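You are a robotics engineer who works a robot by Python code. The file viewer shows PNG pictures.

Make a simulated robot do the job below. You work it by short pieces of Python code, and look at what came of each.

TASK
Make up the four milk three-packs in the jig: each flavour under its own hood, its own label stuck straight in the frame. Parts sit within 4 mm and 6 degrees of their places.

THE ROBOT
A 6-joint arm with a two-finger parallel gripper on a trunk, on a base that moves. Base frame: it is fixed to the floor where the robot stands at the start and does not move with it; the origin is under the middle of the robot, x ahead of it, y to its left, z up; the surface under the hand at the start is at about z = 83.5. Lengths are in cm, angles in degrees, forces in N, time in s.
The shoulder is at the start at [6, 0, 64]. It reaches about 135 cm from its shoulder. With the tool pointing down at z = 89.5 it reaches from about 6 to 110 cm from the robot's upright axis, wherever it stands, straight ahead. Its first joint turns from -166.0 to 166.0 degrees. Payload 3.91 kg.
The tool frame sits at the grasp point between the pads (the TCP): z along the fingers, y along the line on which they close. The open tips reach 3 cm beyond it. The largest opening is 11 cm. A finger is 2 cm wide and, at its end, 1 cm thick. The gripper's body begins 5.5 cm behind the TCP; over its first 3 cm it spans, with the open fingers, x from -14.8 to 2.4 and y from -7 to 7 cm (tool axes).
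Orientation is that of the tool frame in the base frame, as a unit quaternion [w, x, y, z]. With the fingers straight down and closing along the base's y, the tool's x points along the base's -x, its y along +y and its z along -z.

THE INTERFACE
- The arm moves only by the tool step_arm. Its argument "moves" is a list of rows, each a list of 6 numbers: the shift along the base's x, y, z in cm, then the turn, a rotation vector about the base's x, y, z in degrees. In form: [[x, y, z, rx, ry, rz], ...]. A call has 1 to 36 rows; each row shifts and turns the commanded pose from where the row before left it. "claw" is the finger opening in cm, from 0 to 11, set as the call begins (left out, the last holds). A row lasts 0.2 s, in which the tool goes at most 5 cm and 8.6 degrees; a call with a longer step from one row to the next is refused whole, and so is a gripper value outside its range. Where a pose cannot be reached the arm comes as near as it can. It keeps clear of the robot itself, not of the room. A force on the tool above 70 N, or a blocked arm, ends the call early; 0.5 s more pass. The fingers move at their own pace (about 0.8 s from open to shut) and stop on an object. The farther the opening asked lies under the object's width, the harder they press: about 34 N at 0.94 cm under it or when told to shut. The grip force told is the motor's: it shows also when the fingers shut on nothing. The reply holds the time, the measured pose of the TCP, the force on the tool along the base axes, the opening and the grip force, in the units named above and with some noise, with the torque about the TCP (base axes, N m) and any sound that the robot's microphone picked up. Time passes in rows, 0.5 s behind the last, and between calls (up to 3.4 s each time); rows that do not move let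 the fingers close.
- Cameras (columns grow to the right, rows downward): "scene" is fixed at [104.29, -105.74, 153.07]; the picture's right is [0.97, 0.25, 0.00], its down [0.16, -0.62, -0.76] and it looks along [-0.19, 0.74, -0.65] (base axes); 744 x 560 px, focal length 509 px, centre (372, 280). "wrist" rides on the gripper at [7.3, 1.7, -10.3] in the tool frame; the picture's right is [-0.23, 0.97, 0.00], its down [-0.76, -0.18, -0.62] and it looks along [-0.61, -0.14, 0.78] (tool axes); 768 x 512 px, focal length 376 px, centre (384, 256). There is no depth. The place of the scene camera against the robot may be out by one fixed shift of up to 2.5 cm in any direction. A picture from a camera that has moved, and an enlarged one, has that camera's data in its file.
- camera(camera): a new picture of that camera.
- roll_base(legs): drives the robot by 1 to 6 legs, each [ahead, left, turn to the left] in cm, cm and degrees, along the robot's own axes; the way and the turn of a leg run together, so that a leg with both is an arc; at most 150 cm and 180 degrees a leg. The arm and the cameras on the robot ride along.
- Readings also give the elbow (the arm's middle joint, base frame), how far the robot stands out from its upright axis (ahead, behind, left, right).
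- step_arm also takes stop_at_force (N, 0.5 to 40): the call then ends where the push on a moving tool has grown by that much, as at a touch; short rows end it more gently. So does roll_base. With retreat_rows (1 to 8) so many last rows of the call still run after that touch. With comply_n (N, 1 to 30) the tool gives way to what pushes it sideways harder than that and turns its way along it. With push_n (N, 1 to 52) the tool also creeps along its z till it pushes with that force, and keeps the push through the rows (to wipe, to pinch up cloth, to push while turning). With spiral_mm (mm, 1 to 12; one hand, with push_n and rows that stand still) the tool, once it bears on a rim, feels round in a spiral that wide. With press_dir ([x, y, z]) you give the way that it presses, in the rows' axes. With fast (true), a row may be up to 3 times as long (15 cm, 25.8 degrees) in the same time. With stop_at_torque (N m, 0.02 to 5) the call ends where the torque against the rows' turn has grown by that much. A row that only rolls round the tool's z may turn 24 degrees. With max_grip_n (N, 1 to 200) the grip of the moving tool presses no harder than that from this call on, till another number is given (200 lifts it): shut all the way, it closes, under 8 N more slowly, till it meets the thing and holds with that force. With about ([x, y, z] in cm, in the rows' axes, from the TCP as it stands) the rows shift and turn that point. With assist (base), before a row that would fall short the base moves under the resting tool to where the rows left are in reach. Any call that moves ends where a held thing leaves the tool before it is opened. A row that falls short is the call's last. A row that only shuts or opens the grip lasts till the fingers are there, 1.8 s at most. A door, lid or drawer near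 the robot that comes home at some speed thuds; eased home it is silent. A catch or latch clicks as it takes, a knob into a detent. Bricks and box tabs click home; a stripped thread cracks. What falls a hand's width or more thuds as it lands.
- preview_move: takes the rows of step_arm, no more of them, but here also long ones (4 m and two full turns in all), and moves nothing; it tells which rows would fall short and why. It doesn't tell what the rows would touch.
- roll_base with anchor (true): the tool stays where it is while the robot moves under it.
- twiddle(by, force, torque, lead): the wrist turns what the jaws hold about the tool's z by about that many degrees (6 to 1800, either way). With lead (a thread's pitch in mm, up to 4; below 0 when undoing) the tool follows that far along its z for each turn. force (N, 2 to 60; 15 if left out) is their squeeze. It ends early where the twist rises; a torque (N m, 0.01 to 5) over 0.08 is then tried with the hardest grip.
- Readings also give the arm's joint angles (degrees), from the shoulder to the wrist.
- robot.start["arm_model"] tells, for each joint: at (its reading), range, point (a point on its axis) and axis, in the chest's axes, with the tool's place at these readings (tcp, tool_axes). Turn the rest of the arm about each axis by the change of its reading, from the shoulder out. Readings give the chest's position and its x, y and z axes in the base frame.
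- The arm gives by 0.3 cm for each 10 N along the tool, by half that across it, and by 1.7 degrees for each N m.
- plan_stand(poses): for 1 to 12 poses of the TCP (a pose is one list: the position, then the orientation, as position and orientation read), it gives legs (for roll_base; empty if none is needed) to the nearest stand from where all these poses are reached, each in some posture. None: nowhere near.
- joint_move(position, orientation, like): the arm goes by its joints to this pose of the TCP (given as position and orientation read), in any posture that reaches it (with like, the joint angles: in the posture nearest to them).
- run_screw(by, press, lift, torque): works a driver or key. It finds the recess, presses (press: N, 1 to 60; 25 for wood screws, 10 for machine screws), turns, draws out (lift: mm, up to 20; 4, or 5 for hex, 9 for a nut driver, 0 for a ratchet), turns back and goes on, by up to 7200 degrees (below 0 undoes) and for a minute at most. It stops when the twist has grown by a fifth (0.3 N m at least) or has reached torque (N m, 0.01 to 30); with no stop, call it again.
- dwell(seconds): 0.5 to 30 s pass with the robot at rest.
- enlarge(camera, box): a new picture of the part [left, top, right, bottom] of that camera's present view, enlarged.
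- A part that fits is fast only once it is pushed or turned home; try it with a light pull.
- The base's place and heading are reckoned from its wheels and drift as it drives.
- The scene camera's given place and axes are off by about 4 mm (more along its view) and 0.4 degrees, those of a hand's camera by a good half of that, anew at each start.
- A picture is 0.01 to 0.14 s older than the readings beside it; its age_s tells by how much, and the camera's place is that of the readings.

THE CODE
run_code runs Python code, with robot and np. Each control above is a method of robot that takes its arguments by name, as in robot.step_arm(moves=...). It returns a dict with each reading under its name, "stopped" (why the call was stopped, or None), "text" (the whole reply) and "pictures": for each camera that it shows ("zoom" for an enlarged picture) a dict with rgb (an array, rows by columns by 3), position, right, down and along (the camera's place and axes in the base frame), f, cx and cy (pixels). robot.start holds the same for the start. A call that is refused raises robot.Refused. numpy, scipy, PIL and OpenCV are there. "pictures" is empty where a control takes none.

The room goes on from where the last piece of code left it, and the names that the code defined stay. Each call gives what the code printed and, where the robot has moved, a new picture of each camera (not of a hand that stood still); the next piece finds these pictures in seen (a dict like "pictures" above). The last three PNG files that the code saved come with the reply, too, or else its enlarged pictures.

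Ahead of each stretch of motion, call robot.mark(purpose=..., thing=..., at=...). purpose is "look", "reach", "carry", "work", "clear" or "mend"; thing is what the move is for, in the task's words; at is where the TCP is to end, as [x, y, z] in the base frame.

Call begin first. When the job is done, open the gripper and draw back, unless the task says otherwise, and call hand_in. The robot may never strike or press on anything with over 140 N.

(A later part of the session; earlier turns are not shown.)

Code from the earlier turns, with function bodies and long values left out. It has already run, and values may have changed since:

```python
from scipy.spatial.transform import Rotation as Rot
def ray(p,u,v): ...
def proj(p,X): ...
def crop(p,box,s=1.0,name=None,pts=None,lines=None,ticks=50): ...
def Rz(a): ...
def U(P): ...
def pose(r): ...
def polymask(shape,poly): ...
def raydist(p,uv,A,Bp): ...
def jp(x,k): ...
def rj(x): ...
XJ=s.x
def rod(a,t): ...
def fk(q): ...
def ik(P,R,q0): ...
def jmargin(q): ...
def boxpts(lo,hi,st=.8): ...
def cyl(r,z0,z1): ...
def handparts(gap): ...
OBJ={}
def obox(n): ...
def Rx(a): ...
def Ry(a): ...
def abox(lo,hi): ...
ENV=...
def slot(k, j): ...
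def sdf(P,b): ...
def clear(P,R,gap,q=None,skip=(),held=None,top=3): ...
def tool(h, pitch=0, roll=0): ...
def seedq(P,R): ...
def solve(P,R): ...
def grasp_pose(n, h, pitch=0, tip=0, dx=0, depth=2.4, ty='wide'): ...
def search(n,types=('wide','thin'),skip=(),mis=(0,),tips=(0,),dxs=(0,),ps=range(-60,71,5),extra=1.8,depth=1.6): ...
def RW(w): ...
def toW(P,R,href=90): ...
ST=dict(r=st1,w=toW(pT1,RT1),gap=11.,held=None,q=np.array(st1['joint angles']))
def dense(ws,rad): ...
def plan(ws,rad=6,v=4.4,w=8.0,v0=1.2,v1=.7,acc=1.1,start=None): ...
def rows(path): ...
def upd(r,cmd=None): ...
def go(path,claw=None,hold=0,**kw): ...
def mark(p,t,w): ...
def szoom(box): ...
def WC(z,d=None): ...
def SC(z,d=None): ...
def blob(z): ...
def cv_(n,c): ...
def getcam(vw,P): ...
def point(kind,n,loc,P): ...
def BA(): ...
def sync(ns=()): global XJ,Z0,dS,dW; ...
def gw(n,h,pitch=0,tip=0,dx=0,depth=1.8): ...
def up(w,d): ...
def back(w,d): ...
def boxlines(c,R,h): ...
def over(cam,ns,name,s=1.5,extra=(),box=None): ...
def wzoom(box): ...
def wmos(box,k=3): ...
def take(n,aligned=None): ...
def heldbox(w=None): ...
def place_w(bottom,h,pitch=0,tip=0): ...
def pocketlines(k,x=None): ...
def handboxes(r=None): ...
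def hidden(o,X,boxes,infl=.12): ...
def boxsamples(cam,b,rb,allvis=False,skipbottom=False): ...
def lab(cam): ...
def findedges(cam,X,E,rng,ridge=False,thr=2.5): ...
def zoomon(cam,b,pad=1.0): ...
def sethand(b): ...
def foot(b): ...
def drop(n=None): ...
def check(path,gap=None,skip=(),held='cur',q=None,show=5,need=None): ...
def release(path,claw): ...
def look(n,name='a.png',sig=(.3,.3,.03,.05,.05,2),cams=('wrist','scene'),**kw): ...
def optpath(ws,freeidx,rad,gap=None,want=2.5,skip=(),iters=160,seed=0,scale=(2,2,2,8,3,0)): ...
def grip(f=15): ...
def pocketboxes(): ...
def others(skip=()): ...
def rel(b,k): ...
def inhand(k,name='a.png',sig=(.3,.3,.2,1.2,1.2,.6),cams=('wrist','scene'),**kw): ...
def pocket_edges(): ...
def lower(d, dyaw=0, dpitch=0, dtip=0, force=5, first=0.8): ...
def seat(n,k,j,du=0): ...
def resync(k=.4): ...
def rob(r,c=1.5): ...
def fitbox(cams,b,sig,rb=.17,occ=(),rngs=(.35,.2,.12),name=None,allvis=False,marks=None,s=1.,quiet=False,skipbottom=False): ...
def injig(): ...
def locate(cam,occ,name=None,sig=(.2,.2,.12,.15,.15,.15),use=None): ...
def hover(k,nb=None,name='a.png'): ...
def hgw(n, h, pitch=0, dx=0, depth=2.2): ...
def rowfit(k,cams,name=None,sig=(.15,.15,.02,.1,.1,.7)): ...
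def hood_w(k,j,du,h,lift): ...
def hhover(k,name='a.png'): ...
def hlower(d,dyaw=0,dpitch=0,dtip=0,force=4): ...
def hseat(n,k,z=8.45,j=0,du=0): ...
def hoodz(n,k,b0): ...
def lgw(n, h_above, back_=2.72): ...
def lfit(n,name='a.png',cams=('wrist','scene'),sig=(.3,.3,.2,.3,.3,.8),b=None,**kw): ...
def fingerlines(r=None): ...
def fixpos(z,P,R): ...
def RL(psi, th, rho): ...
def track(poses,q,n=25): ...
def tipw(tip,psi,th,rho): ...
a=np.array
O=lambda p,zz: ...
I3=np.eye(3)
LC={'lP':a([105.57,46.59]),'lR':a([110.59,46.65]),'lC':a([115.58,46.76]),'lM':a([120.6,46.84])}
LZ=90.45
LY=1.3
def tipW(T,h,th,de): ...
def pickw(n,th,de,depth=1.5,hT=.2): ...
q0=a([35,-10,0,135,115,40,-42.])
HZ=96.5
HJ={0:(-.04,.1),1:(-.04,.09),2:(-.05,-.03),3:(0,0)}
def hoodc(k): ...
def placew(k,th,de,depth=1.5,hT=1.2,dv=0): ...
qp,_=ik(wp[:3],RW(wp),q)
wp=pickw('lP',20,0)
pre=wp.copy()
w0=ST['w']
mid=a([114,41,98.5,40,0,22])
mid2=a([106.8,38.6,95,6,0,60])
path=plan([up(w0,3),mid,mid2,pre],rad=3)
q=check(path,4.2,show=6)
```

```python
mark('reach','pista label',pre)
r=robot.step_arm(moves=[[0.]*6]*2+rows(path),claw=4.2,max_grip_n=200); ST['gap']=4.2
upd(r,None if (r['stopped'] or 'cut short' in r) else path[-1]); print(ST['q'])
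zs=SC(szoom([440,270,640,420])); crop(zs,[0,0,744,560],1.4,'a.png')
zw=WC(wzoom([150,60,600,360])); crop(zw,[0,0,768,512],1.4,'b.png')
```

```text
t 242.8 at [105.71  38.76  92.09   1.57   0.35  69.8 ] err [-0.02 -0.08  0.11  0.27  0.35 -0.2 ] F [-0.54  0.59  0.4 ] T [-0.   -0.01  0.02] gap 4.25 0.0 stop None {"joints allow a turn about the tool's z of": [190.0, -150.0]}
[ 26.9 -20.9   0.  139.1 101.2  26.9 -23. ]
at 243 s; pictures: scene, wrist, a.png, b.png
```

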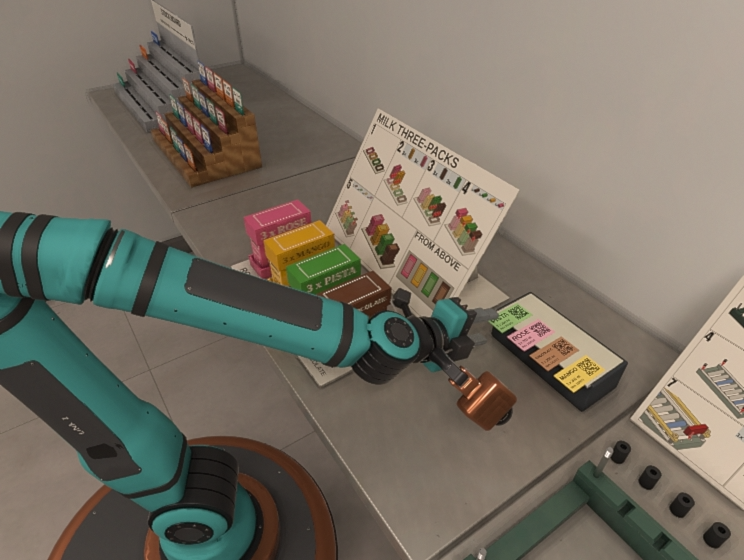

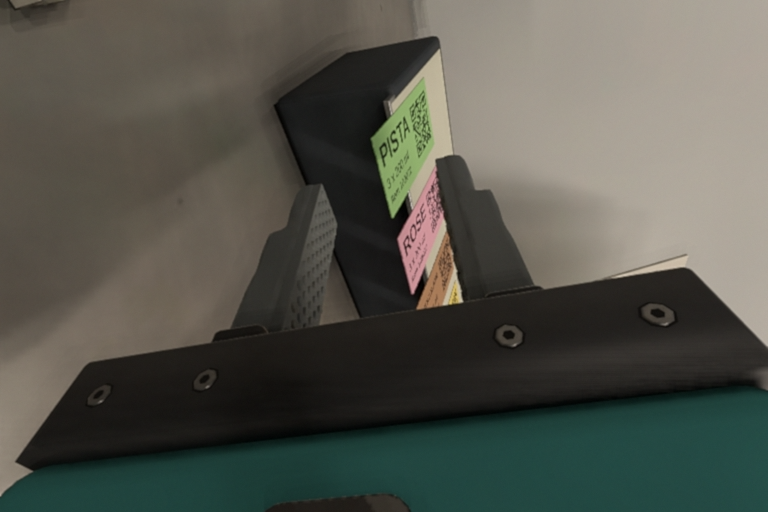

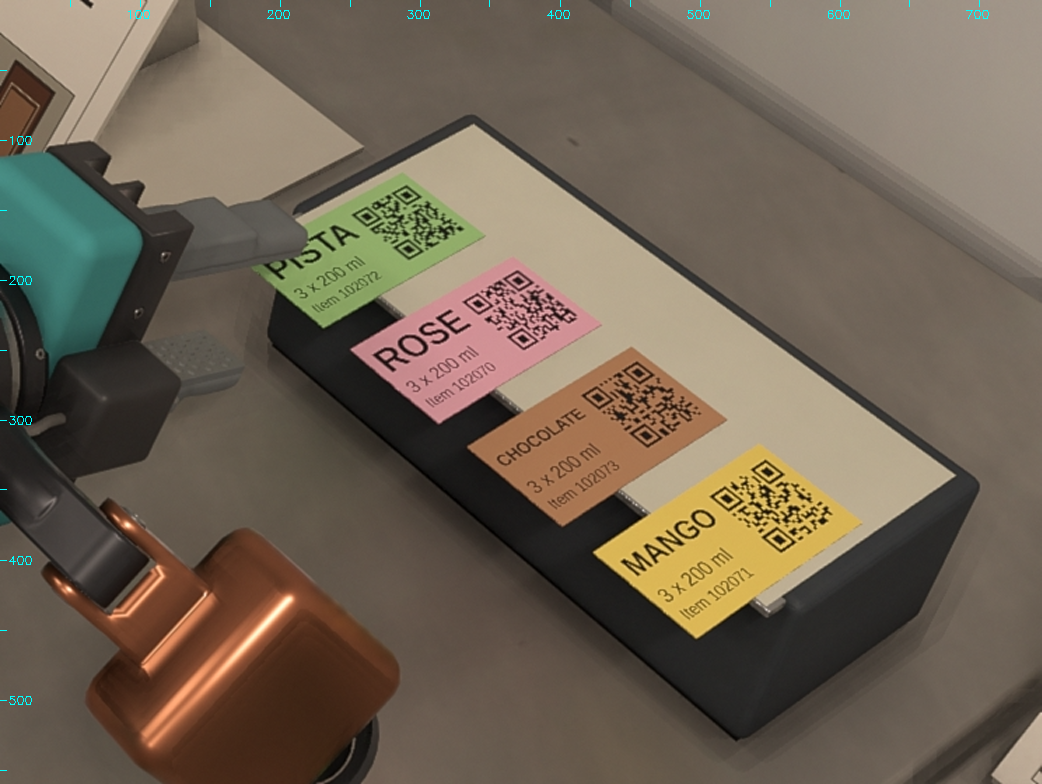

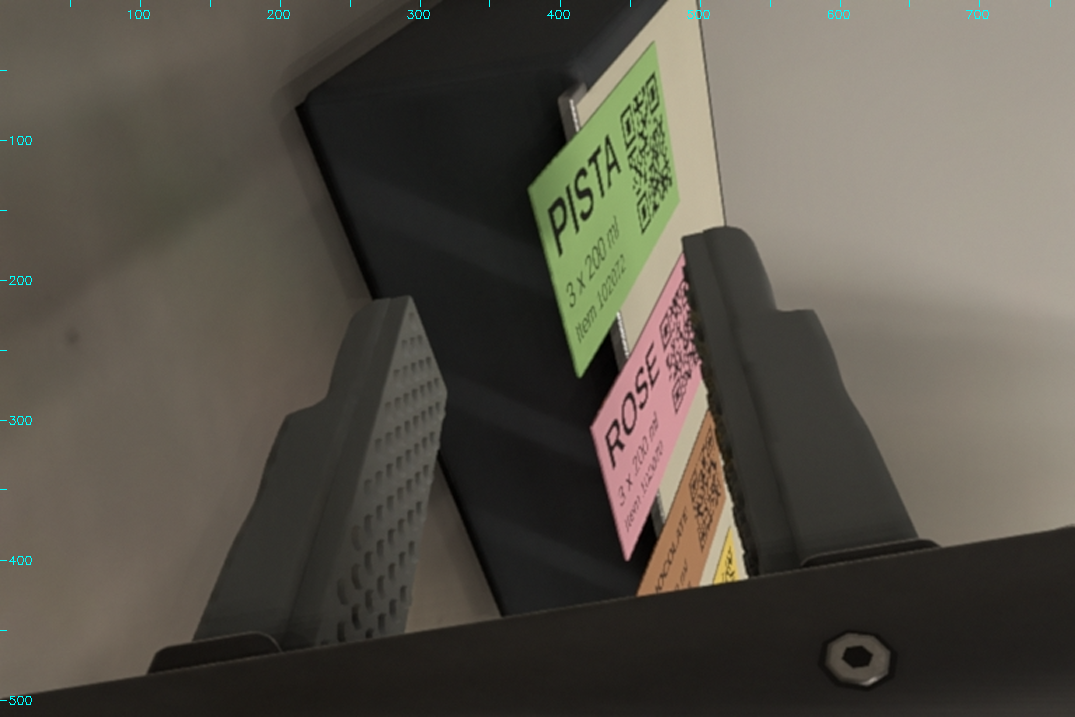

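```python
def lcorn(c,z,yaw=LY): return a([np.r_[c,z]+Rz(yaw)@[sx*1.905,sy*3.81,0] for sx,sy in ((-1,-1),(1,-1),(1,1),(-1,1))])
def poly(cam,P): 
    p=[a(proj(cam,x)).ravel()[:2] for x in P]; return [(p[i],p[(i+1)%len(p)]) for i in range(len(p))]
def flines(cam,gap,P=None,R=None):
    if P is None: P,R=pose(ST['r'])
    L=[]
    for s in (1,-1):
        L+=poly(cam,[P+R@[x,s*gap/2,zz] for x,zz in ((-1,3),(1,3),(1,-4),(-1,-4))])
    return L
L1=sum([poly(zs,lcorn(LC[n],90.4)) for n in LC],[])+flines(zs,4.25)
crop(zs,[0,0,744,560],1.5,'a.png',lines=L1)
L2=sum([poly(zw,lcorn(LC[n]+[.04,.18],LZ)) for n in LC],[])+flines(zw,4.25)
crop(zw,[150,0,650,480],2,'b.png',lines=L2)
```

```text
at 243 s; pictures: a.png, b.png
```

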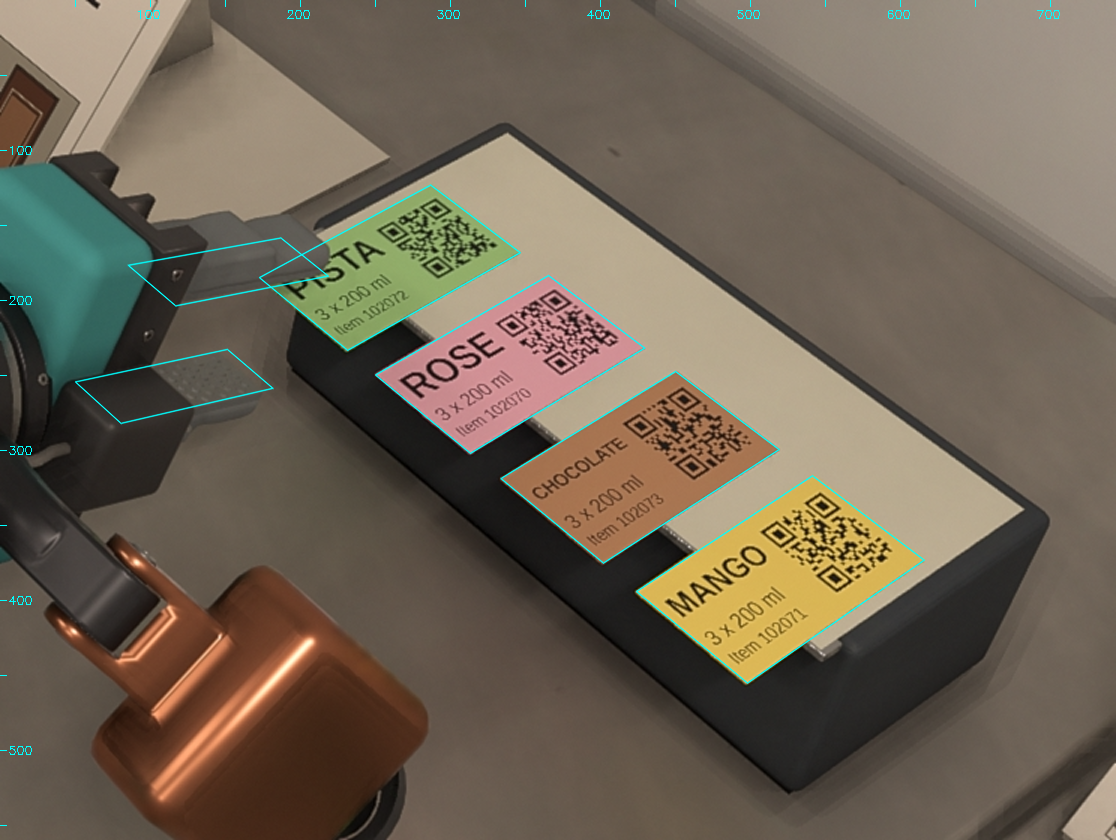

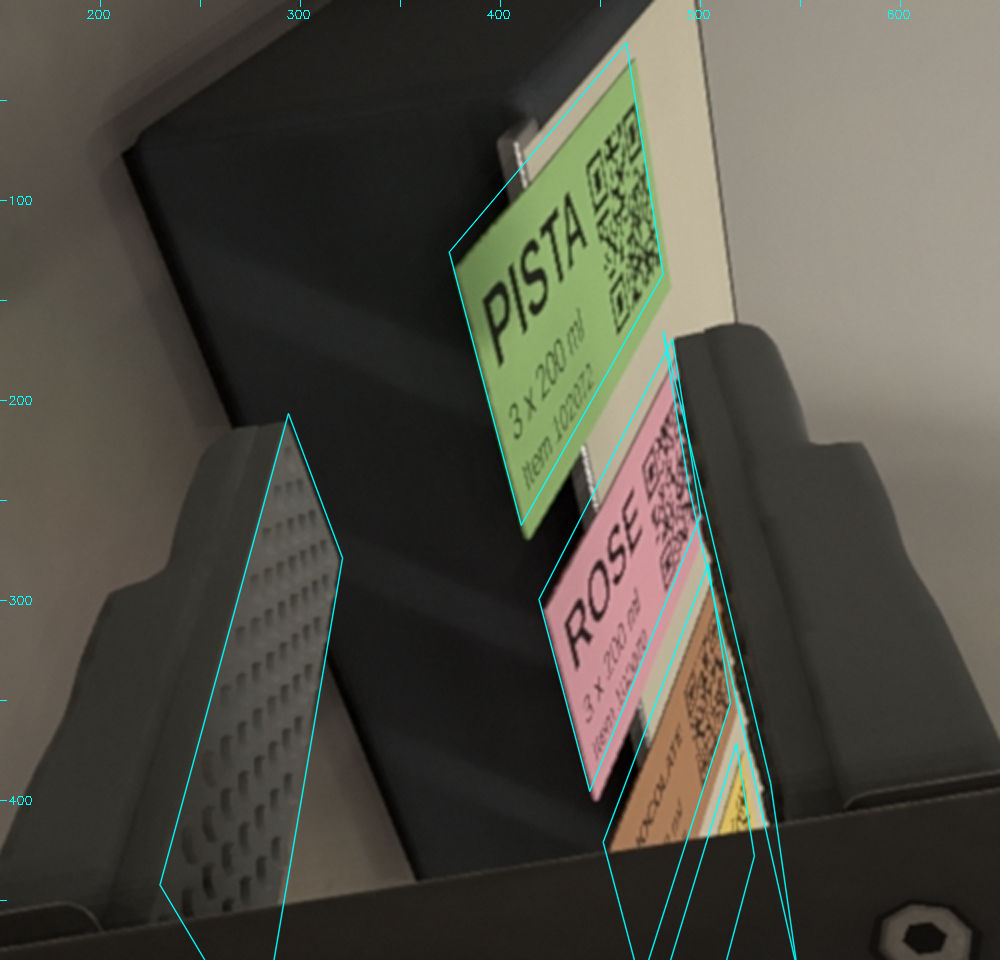

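```python
from scipy.optimize import least_squares
px=a([[454,264],[527,542],[672,287],[633,58],[541,608],[596,804]])/2+[150,0]
def f(d):
    P=np.r_[lcorn(LC['lP'],90.4),lcorn(LC['lR'],90.4)[:2]]; c=P.mean(0)
    P=(P-c)@Rot.from_rotvec(np.radians(d[3:])).as_matrix().T+c+d[:3]
    return np.r_[(proj(zw,P)-px).ravel(),d[3:]/.3]
s=least_squares(f,np.zeros(6)); print(s.x,np.round(s.fun,1))
print(ST['m'],ST['w'],pickw('lP',20,0))
```

```text
[ 0.2   0.1   0.13  0.31 -0.2  -0.39] [ 0.4  1.  -0.4 -2.1 -1.2 -0.3  0.1 -0.8  1.4  2.  -0.8 -0.1  1.  -0.7 -1.3]
[105.71  38.76  92.09   1.57   0.35  69.8 ] [105.73  38.84  91.98   1.3    0.    70.  ] [105.73  41.64  91.68   1.3    0.    70.  ]
at 243 s; pictures: none, as the robot has not moved
```

```python
LOFF=a([.18,.13,.1])
def pickw(n,th,de,depth=1.5,hT=.2,off=None):
    off=LOFF if off is None else off
    T=np.r_[LC[n],90.4+hT]+off+Rz(LY)@[0,-3.81+depth,0]; return tipW(T,LY,th,de)
wp=pickw('lP',20,0)
path=plan([wp],v=1.2,v0=.6,v1=.3,acc=.3); check(path,2.4)
mark('reach','pista label',wp)
r=go(path,claw=2.4)
zs=SC(szoom([450,280,580,380])); crop(zs,[0,0,744,560],1.2,'a.png')
zw=WC(wzoom([280,80,520,300])); crop(zw,[0,0,768,512],1.4,'b.png')
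```

```text
rows 5 joint margin 8 dq/row 3 q [ 25. -18.   0. 137. 106.  26. -27.] [(1.28, 'disp', 'fing', 5), (2.66, 'hC', 'cam', 1), (3.04, 'C3', 'cam', 1), (3.43, 'C1', 'cam', 1), (4.57, 'table', 'rail', 5)]
t 244.3 at [105.75  41.46  91.86   1.14  -0.09  69.74] err [-0.12 -0.13  0.13 -0.16 -0.09 -0.26] F [-0.04  0.5   0.  ] T [-0.02 -0.01  0.04] gap 2.44 0.1 stop None {"joints allow a turn about the tool's z of": [200.0, -140.0]}
at 244 s; pictures: scene, wrist, a.png, b.png
```

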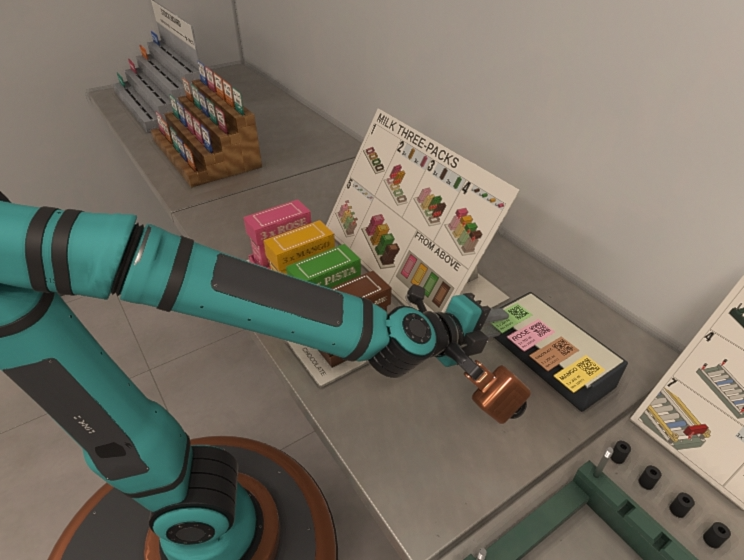

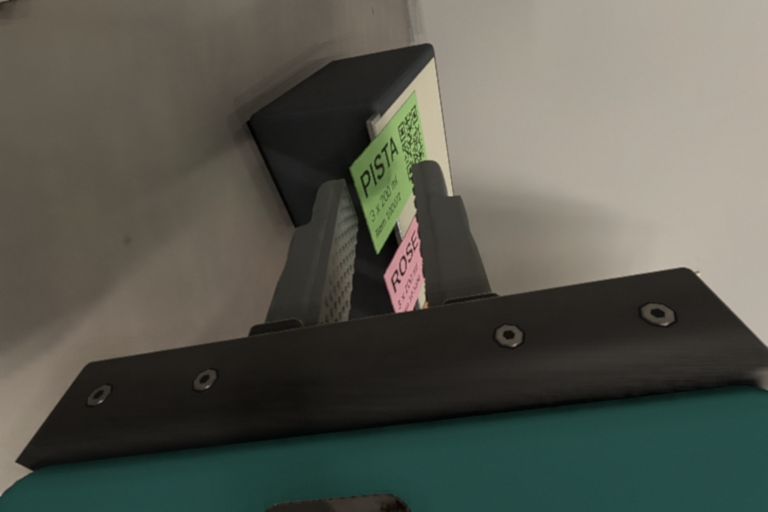

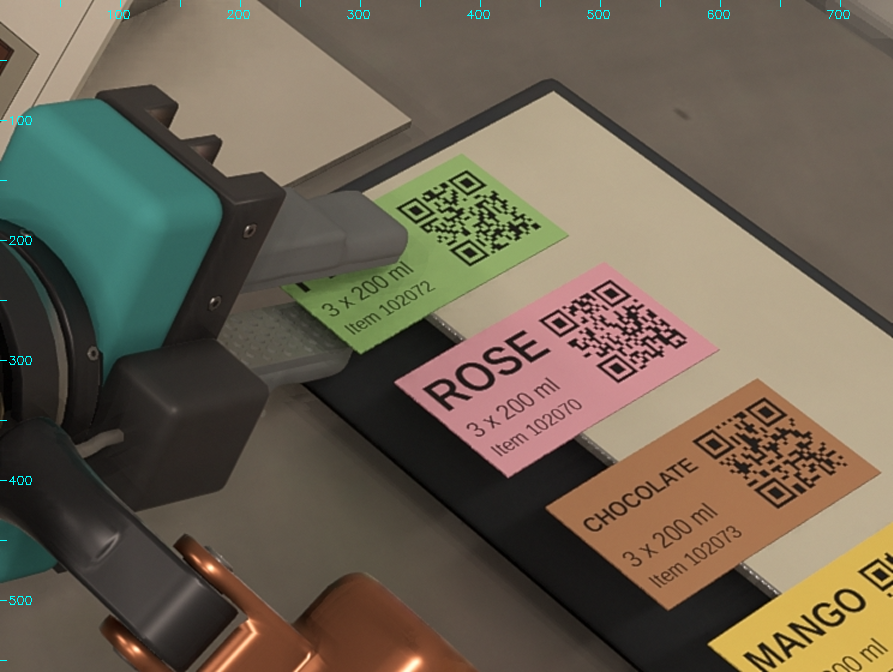

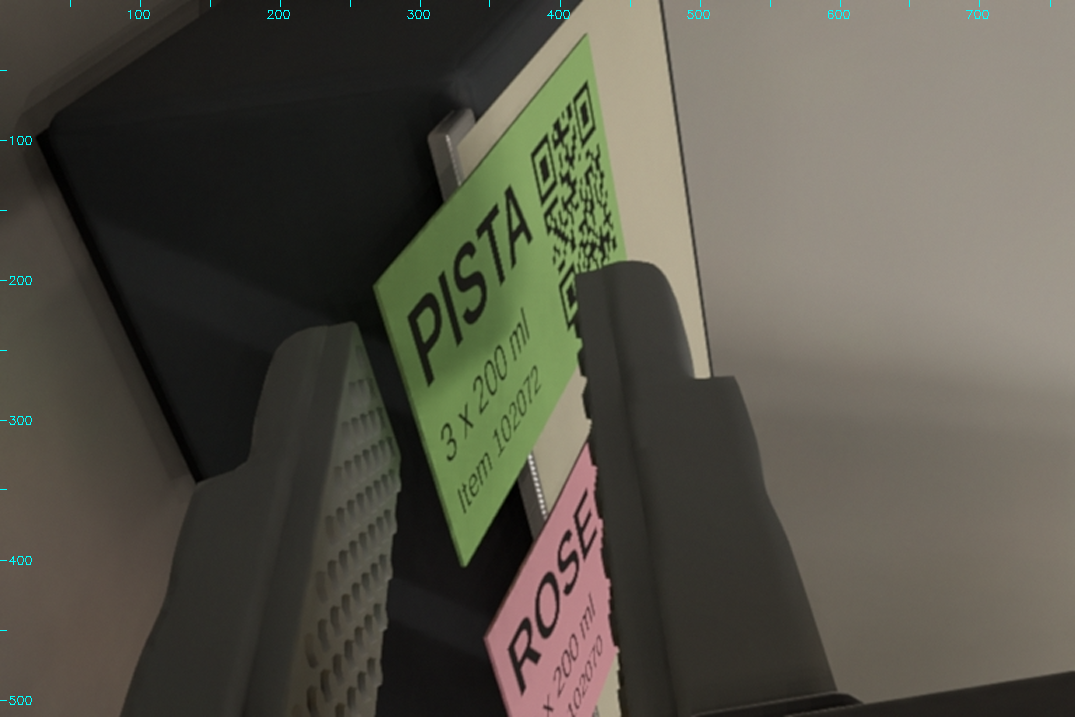

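```python
px=a([[374,287],[465,567],[586,34],[485,637]])/1.4
def f(d):
    P=np.r_[lcorn(LC['lP'],90.4)[[0,1,3]],lcorn(LC['lR'],90.4)[:1]]; c=P.mean(0)
    P=(P-c)@Rot.from_rotvec(np.radians(d[3:])).as_matrix().T+c+d[:3]
    f.P=P
    return np.r_[(proj(zw,P)-px).ravel()/2,d[3:]/.3]
s=least_squares(f,np.zeros(6)); f(s.x); print(s.x,np.round(s.fun,1))
P,R=pose(ST['r']); print((f.P-P)@R, 'tip',P+R[:,2]*3)
```

```text
[ 0.18  0.15  0.2   0.2  -0.02 -0.07] [ 0.7  0.1 -0.3 -0.7 -0.7 -0.3  0.1  0.8  0.7 -0.1 -0.2]
[[ 1.79 -0.68  1.82]
 [-2.02 -0.68  1.82]
 [ 1.79  1.98  8.96]
 [-3.23 -0.7   1.77]] tip [105.69  44.27  90.82]
at 244 s; pictures: none, as the robot has not moved
```

```python
wp=ST['w']+[.05,.3,0,0,0,0]
mark('reach','pista label',wp)
r=go(a([ST['w'],wp]))
r=grip(20)
zs=SC(szoom([450,280,580,380])); crop(zs,[0,0,744,560],1.2,'a.png')
zw=WC(wzoom([280,80,520,300])); crop(zw,[0,0,768,512],1.4,'b.png')
```

```text
t 244.9 at [105.76  41.88  91.71   1.14  -0.09  69.74] err [-0.16 -0.01 -0.02 -0.16 -0.09 -0.26] F [-0.64 -0.04 -0.5 ] T [ 0.01 -0.01  0.  ] gap 2.44 0.0 stop None {"joints allow a turn about the tool's z of": [200.0, -140.0]}
t 246.1 at [105.79  41.71  91.76   1.34   0.09  70.04] err [-0.12 -0.18  0.03  0.04  0.09  0.04] F [-0.9   1.75  3.2 ] T [ 0.15 -0.   -0.1 ] gap 0.04 10.2 stop None {'mean force': [0.36, 0.96, 1.87], "joints allow a turn about the tool's z of": [200.0, -140.0]}
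at 246 s; pictures: scene, wrist, a.png, b.png
```

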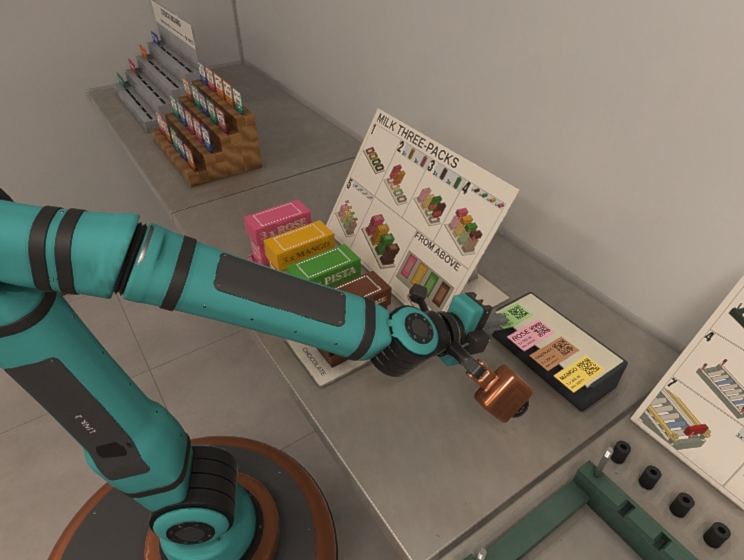

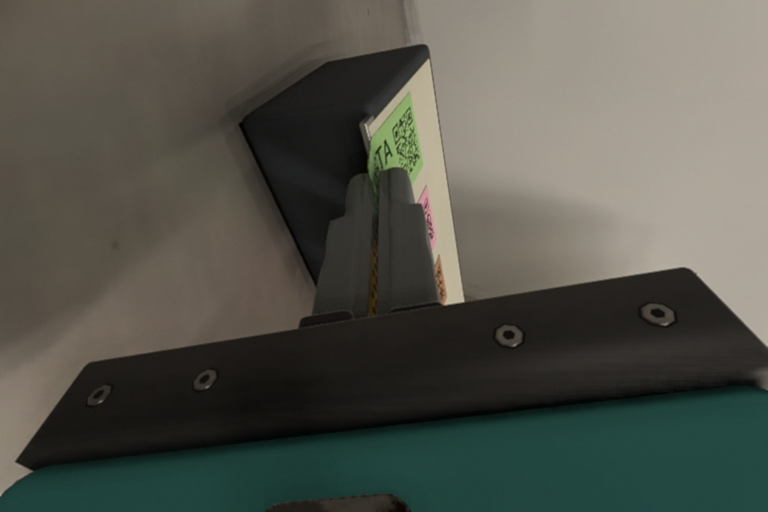

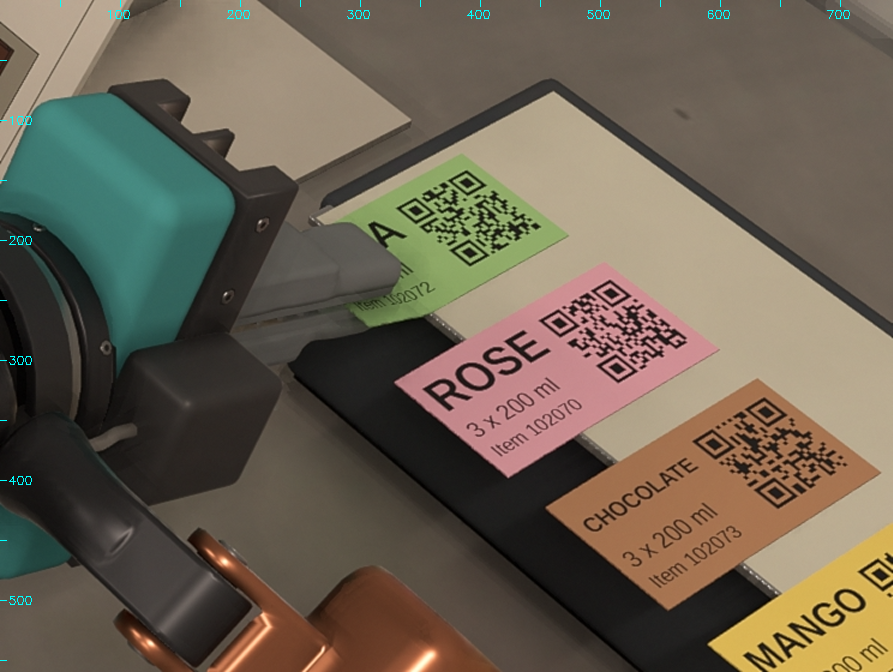

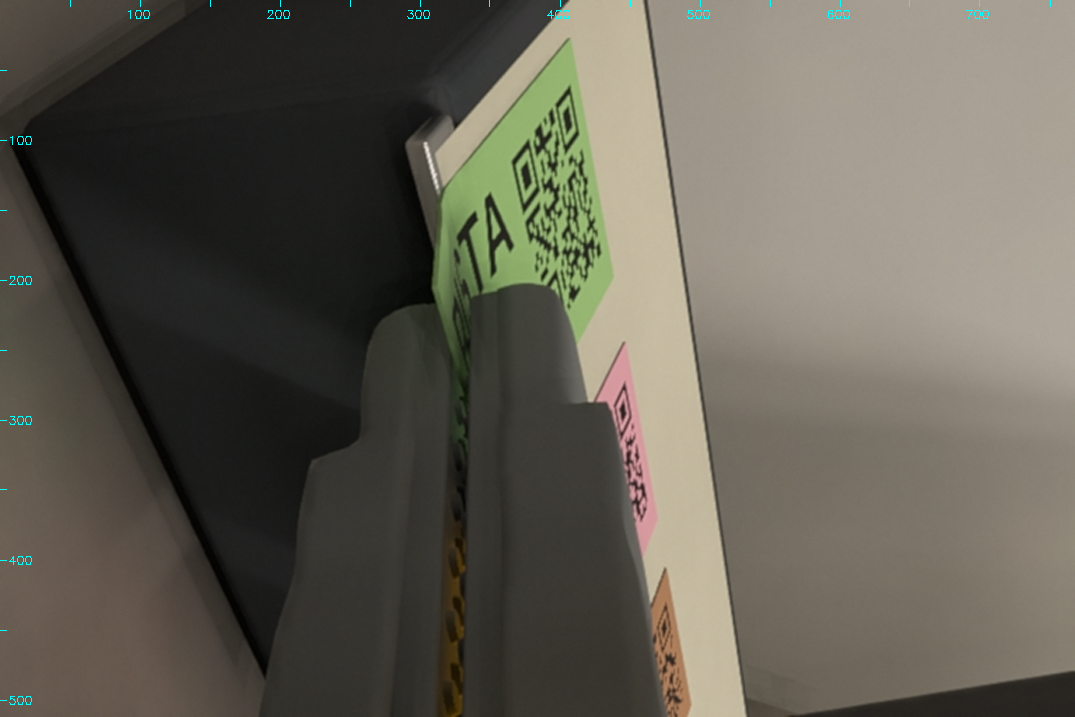

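```python
def tipof(w): return w[:3]+RW(w)[:,2]*3
def peel(w0,de,th1=38,top=7.5):
    T0=tipof(w0); th0=90-w0[5]; ws=[]
    for s,dv,dz in ((.25,.45,1.15),(.5,1.0,2.4),(.75,1.5,3.6),(1,1.9,4.8),(1,2.0,top)):
        ws.append(tipW(T0+Rz(LY)@[0,dv,dz],w0[3],th0+(th1-th0)*s,de))
    return ws
path=plan(peel(ST['w'],0),rad=1,v=.7,w=4,v0=.4,v1=.5,acc=.2); check(path,0.04)
mark('work','pista label',path[-1])
r=go(path,stop_at_force=14)
zs=SC(szoom([450,240,580,380])); crop(zs,[0,0,744,560],1.4,'a.png')
zw=WC(wzoom([230,0,530,260])); crop(zw,[0,0,768,512],1.4,'b.png')
```

```text
rows 14 joint margin 10 dq/row 8 q [ 22. -16.   0. 121.  37.  31.  43.] [(0.65, 'disp', 'fing', 1), (2.9, 'hC', 'cam', 1), (3.35, 'C3', 'cam', 1), (4.87, 'table', 'rail', 1), (5.47, 'C1', 'cam', 1)]
t 250.1 at [105.72  44.21  99.99   1.08  -0.04  52.03] err [-0.14 -0.14 -0.06 -0.22 -0.04  0.03] F [-0.21  0.08 -0.3 ] T [-0.03  0.01 -0.03] gap 0.04 10.7 stop None {"joints allow a turn about the tool's z of": [130.0, -210.0]}
at 250 s; pictures: scene, wrist, a.png, b.png
```

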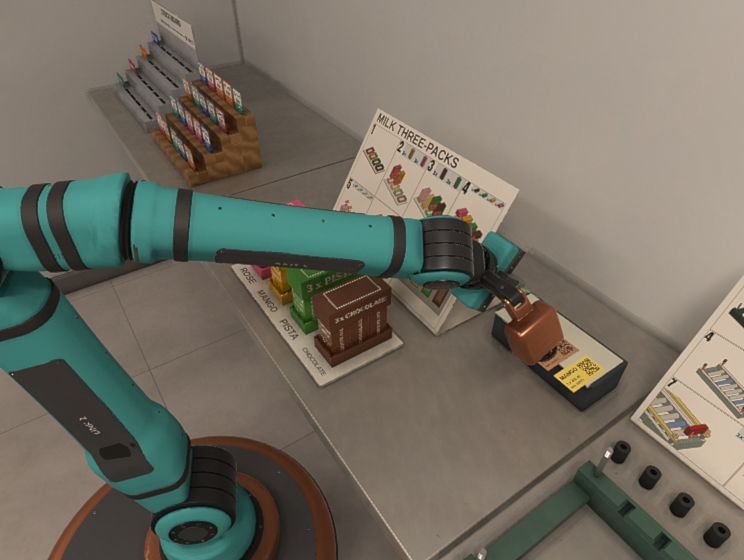

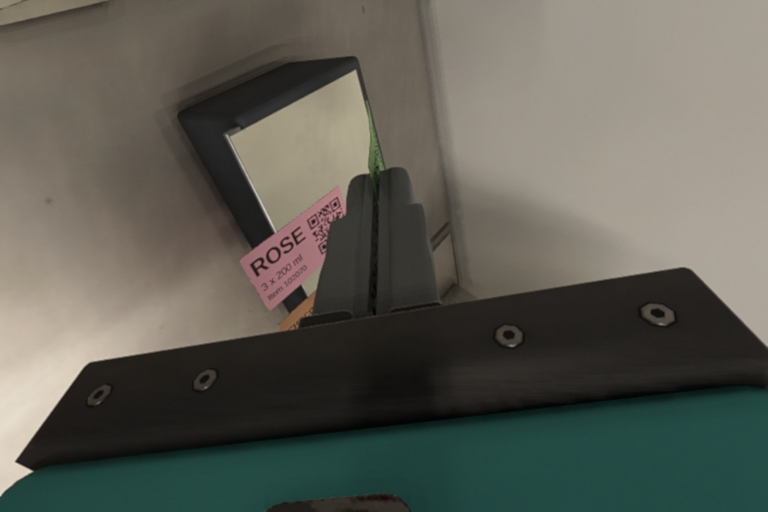

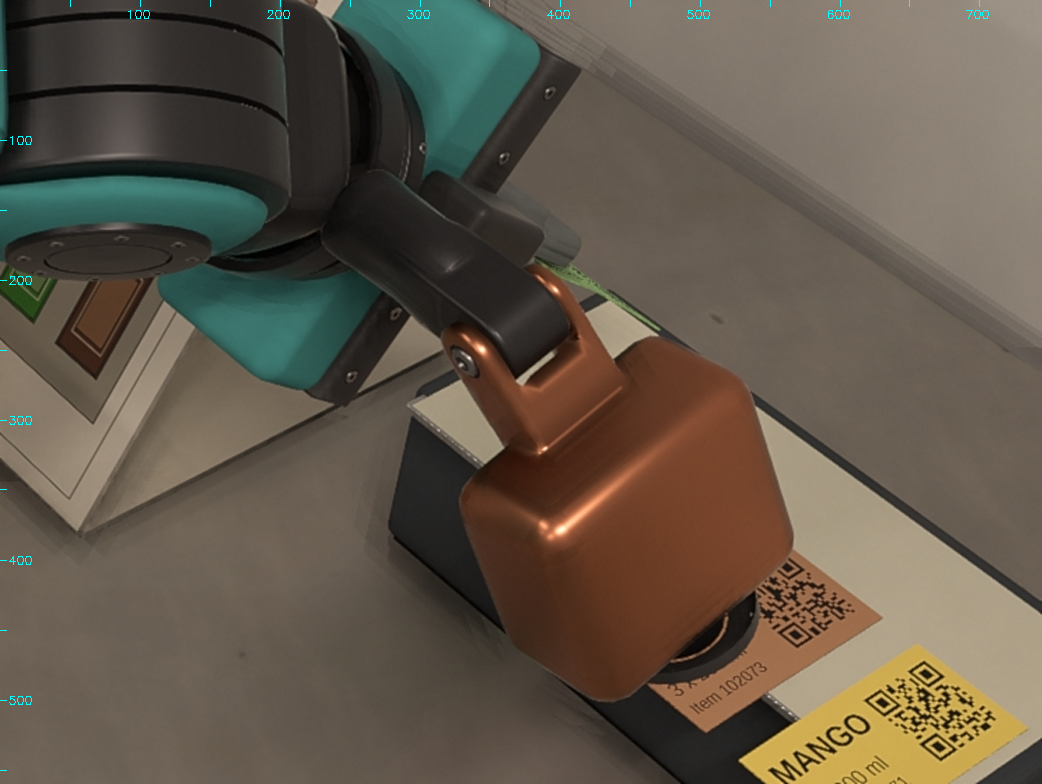

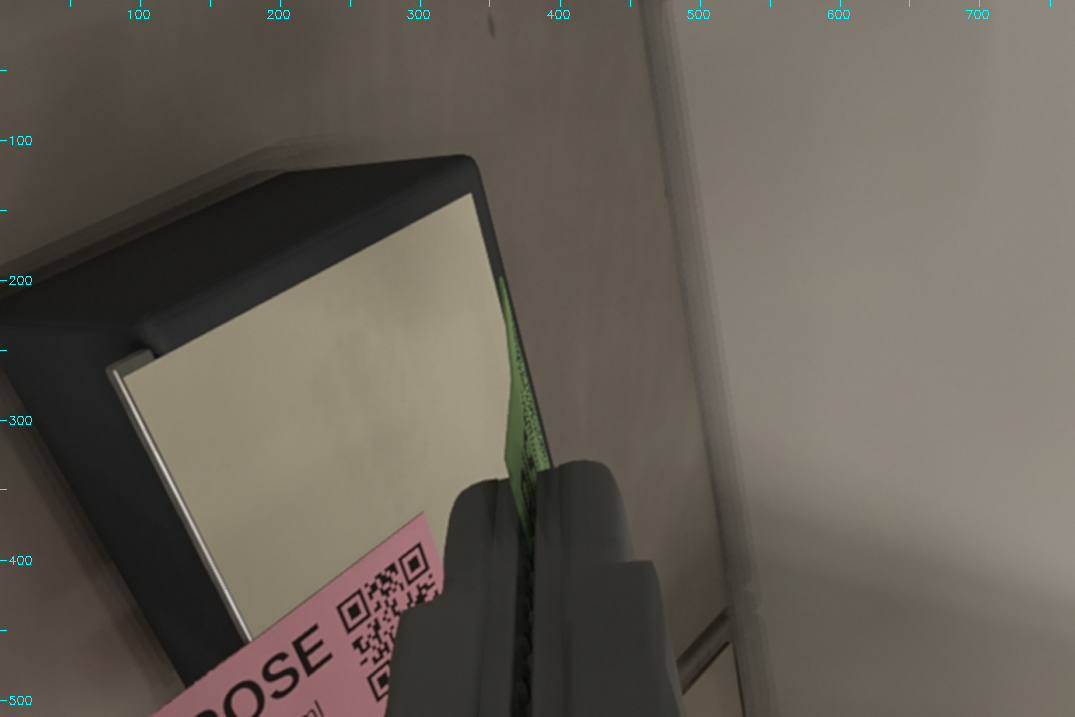

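```python
zw=WC(wzoom([330,80,430,200])); crop(zw,[0,0,768,512],1.8,'b.png')
zs=SC(szoom([505,270,575,325])); crop(zs,[0,0,744,560],1.4,'a.png')
P,R=pose(ST['r'])
def heldpts(depth=1.5,droop=.6): return a([[x,-droop*max(0,(zz-3)/6.1)**1.5,zz] for x in np.linspace(-1.9,1.9,5) for zz in np.linspace(3-depth,10.62-depth,9)])
ST['held']=heldpts()
hv=placew(2,25,0,hT=4.2,dv=.6)
path=plan([a([104,38,105.5,1.3,0,52]),a([92,25,106.5,1.1,0,55]),up(hv,2.0)+[1.5,0,0,0,0,-2],hv],rad=5,v=3.6,w=5)
q=check(path,.04,show=6); print(np.round(path[::2],1))
pl=placew(2,25,0,hT=1.1); print(ik(pl[:3],RW(pl),q))
```

```text
rows 14 joint margin 8 dq/row 20 q [-41. -48.   0. 139. -55.  45. 154.] [(1.06, 'hP', 'held', 14), (1.46, 'P2', 'held', 14), (2.18, 'P3', 'held', 14), (3.28, 'hC', 'held', 11), (3.66, 'P1', 'fing', 14), (3.71, 'C3', 'held', 11)]
[[105.9  44.3 100.    1.3   0.   52. ]
 [104.9  41.2 102.7   1.3   0.   52. ]
 [102.   36.  105.5   1.3   0.   52.5]
 [ 97.5  31.  106.    1.2   0.   53.6]
 [ 92.8  26.1 106.2   1.1   0.   55.1]
 [ 87.5  22.  105.3   1.1   0.   58.9]
 [ 83.1  19.2 103.8   1.1   0.   62.8]
 [ 81.3  18.8 102.    1.1   0.   65. ]]
(array([-42.28, -48.35,   0.  , 142.47, -57.95,  44.62, 158.91]), True)
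at 250 s; pictures: b.png, a.png
```

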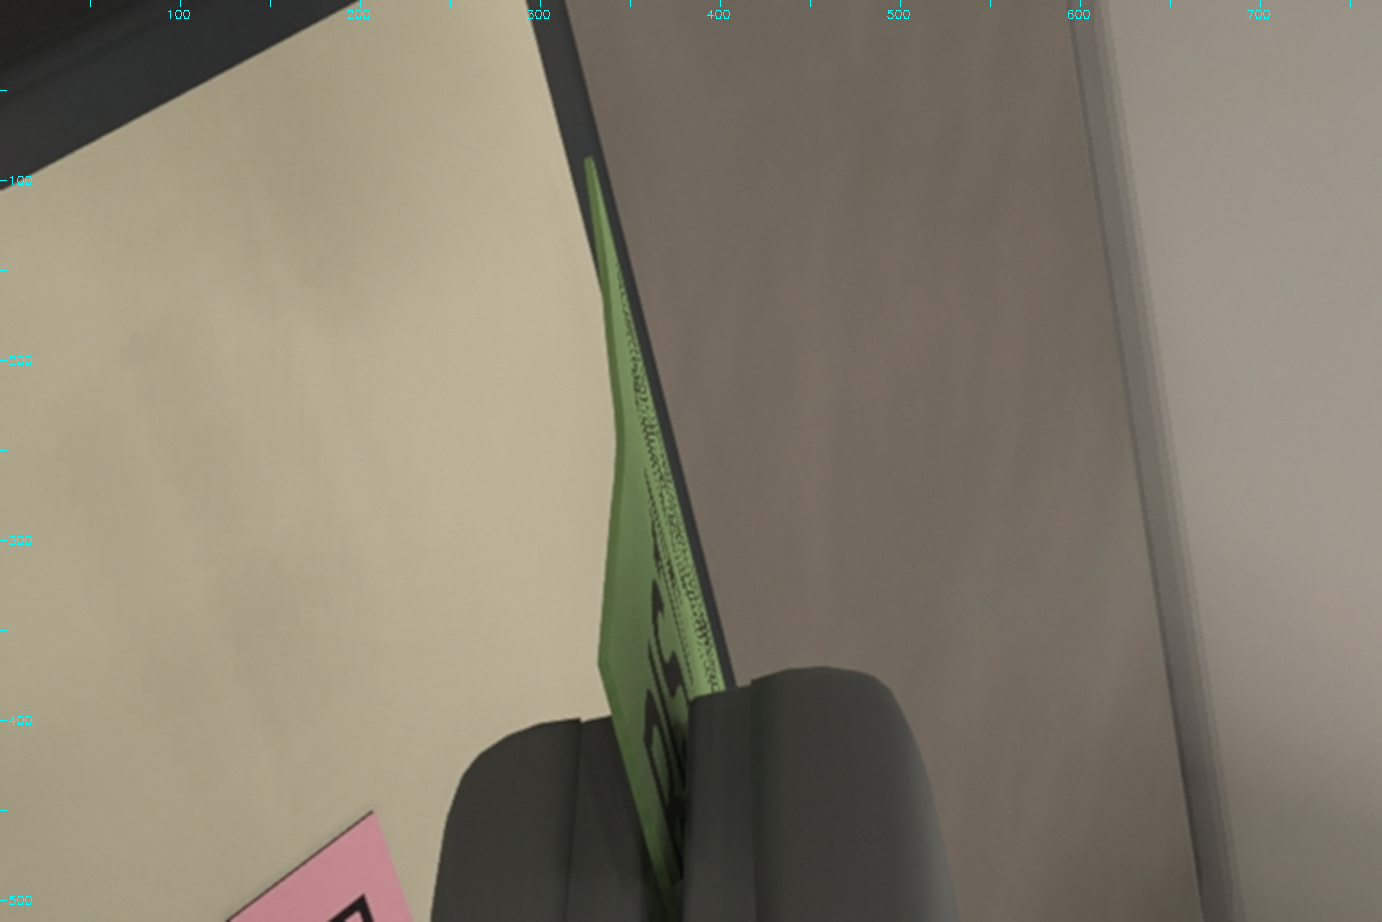

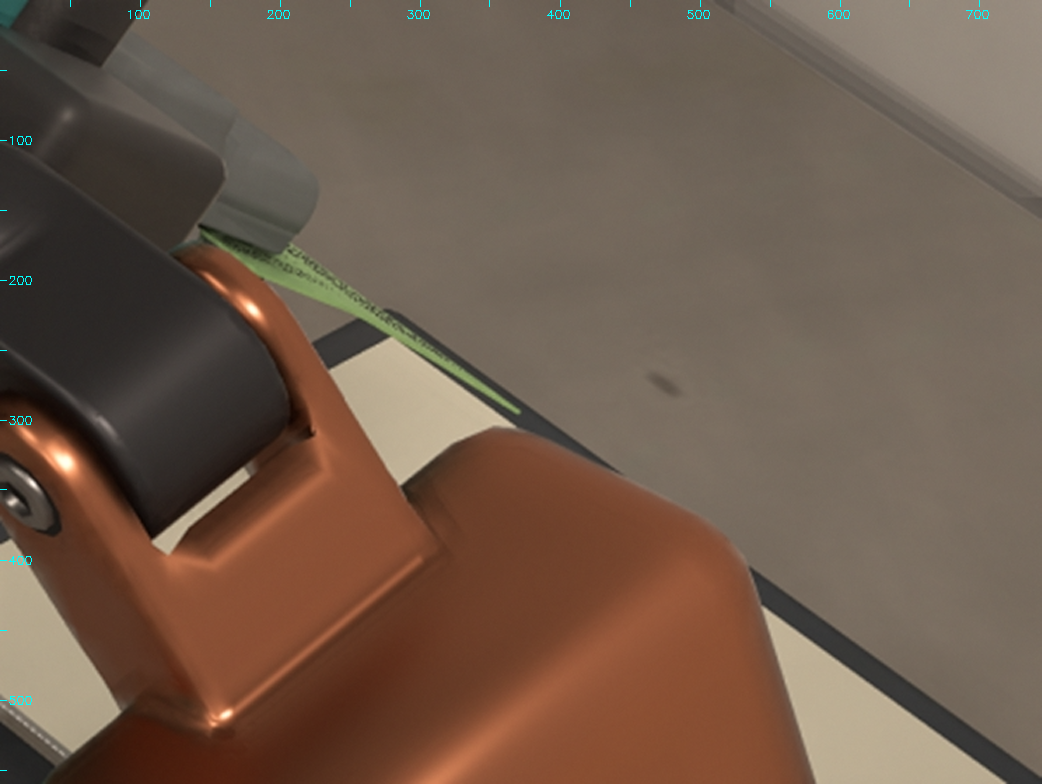

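```python
def ontool(cam,p,x,P=None,R=None):
    if P is None: P,R=pose(ST['r'])
    o,d=ray(cam,*p); o=(o-P)@R; d=d@R; return o+d*(x-o[0])/d[0]
for p in ([588,157],[603,295],[617,440],[600,662]): print('wrist left edge',ontool(zw,a(p)/1.8,1.8))
for p in ([520,411],[200,228]): print('scene right',ontool(zs,a(p)/1.4,-2.0))
```

```text
wrist left edge [ 1.8  -0.39  9.19]
wrist left edge [ 1.8  -0.2   6.45]
wrist left edge [ 1.8  -0.05  4.2 ]
wrist left edge [ 1.8  -0.05  1.65]
scene right [-2.   -0.53  8.62]
scene right [-2.    0.07 -0.88]
at 250 s; pictures: none, as the robot has not moved
```

```python
ST['held']=heldpts(1.4,.45)
hv=placew(2,25,0,depth=1.4,hT=3.7,dv=.75)
path=plan([a([104,38,105.5,1.3,0,52]),a([92,25,106.5,1.1,0,55]),up(hv,2.2)+[1.2,0,0,0,0,-2],hv],rad=5,v=3.4,w=5,v1=.5)
q=check(path,.04,show=4)
pl=placew(2,25,0,depth=1.4,hT=1.1,dv=.1)
pv=robot.preview_move(moves=rows(np.r_[path,[pl]])); print(pv['text'])
if 'short' not in pv['text'] or 'no row' in pv['text'].lower():
    mark('carry','pista label',pl)
    r=go(path)
    zs=SC(szoom([270,225,380,308])); crop(zs,[0,0,744,560],1.4,'a.png')
    zw=WC(wzoom([230,30,470,230])); crop(zw,[0,0,768,512],1.6,'b.png')
```

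```text
rows 14 joint margin 7 dq/row 20 q [-41. -48.   0. 140. -55.  44. 155.] [(0.64, 'hP', 'held', 14), (1.04, 'P2', 'held', 14), (1.89, 'P3', 'held', 14), (3.16, 'P1', 'fing', 14)]
every row is in reach
t 253.7 at [ 81.28  18.63 101.42   0.75  -0.47  65.  ] err [ 0.02 -0.18 -0.05 -0.34 -0.47 -0.  ] F [ 0.13 -0.29  0.8 ] T [ 0.02 -0.02  0.01] gap 0.04 10.5 stop None {"joints allow a turn about the tool's z of": [10.0, -320.0]}
at 254 s; pictures: scene, wrist, a.png, b.png
```

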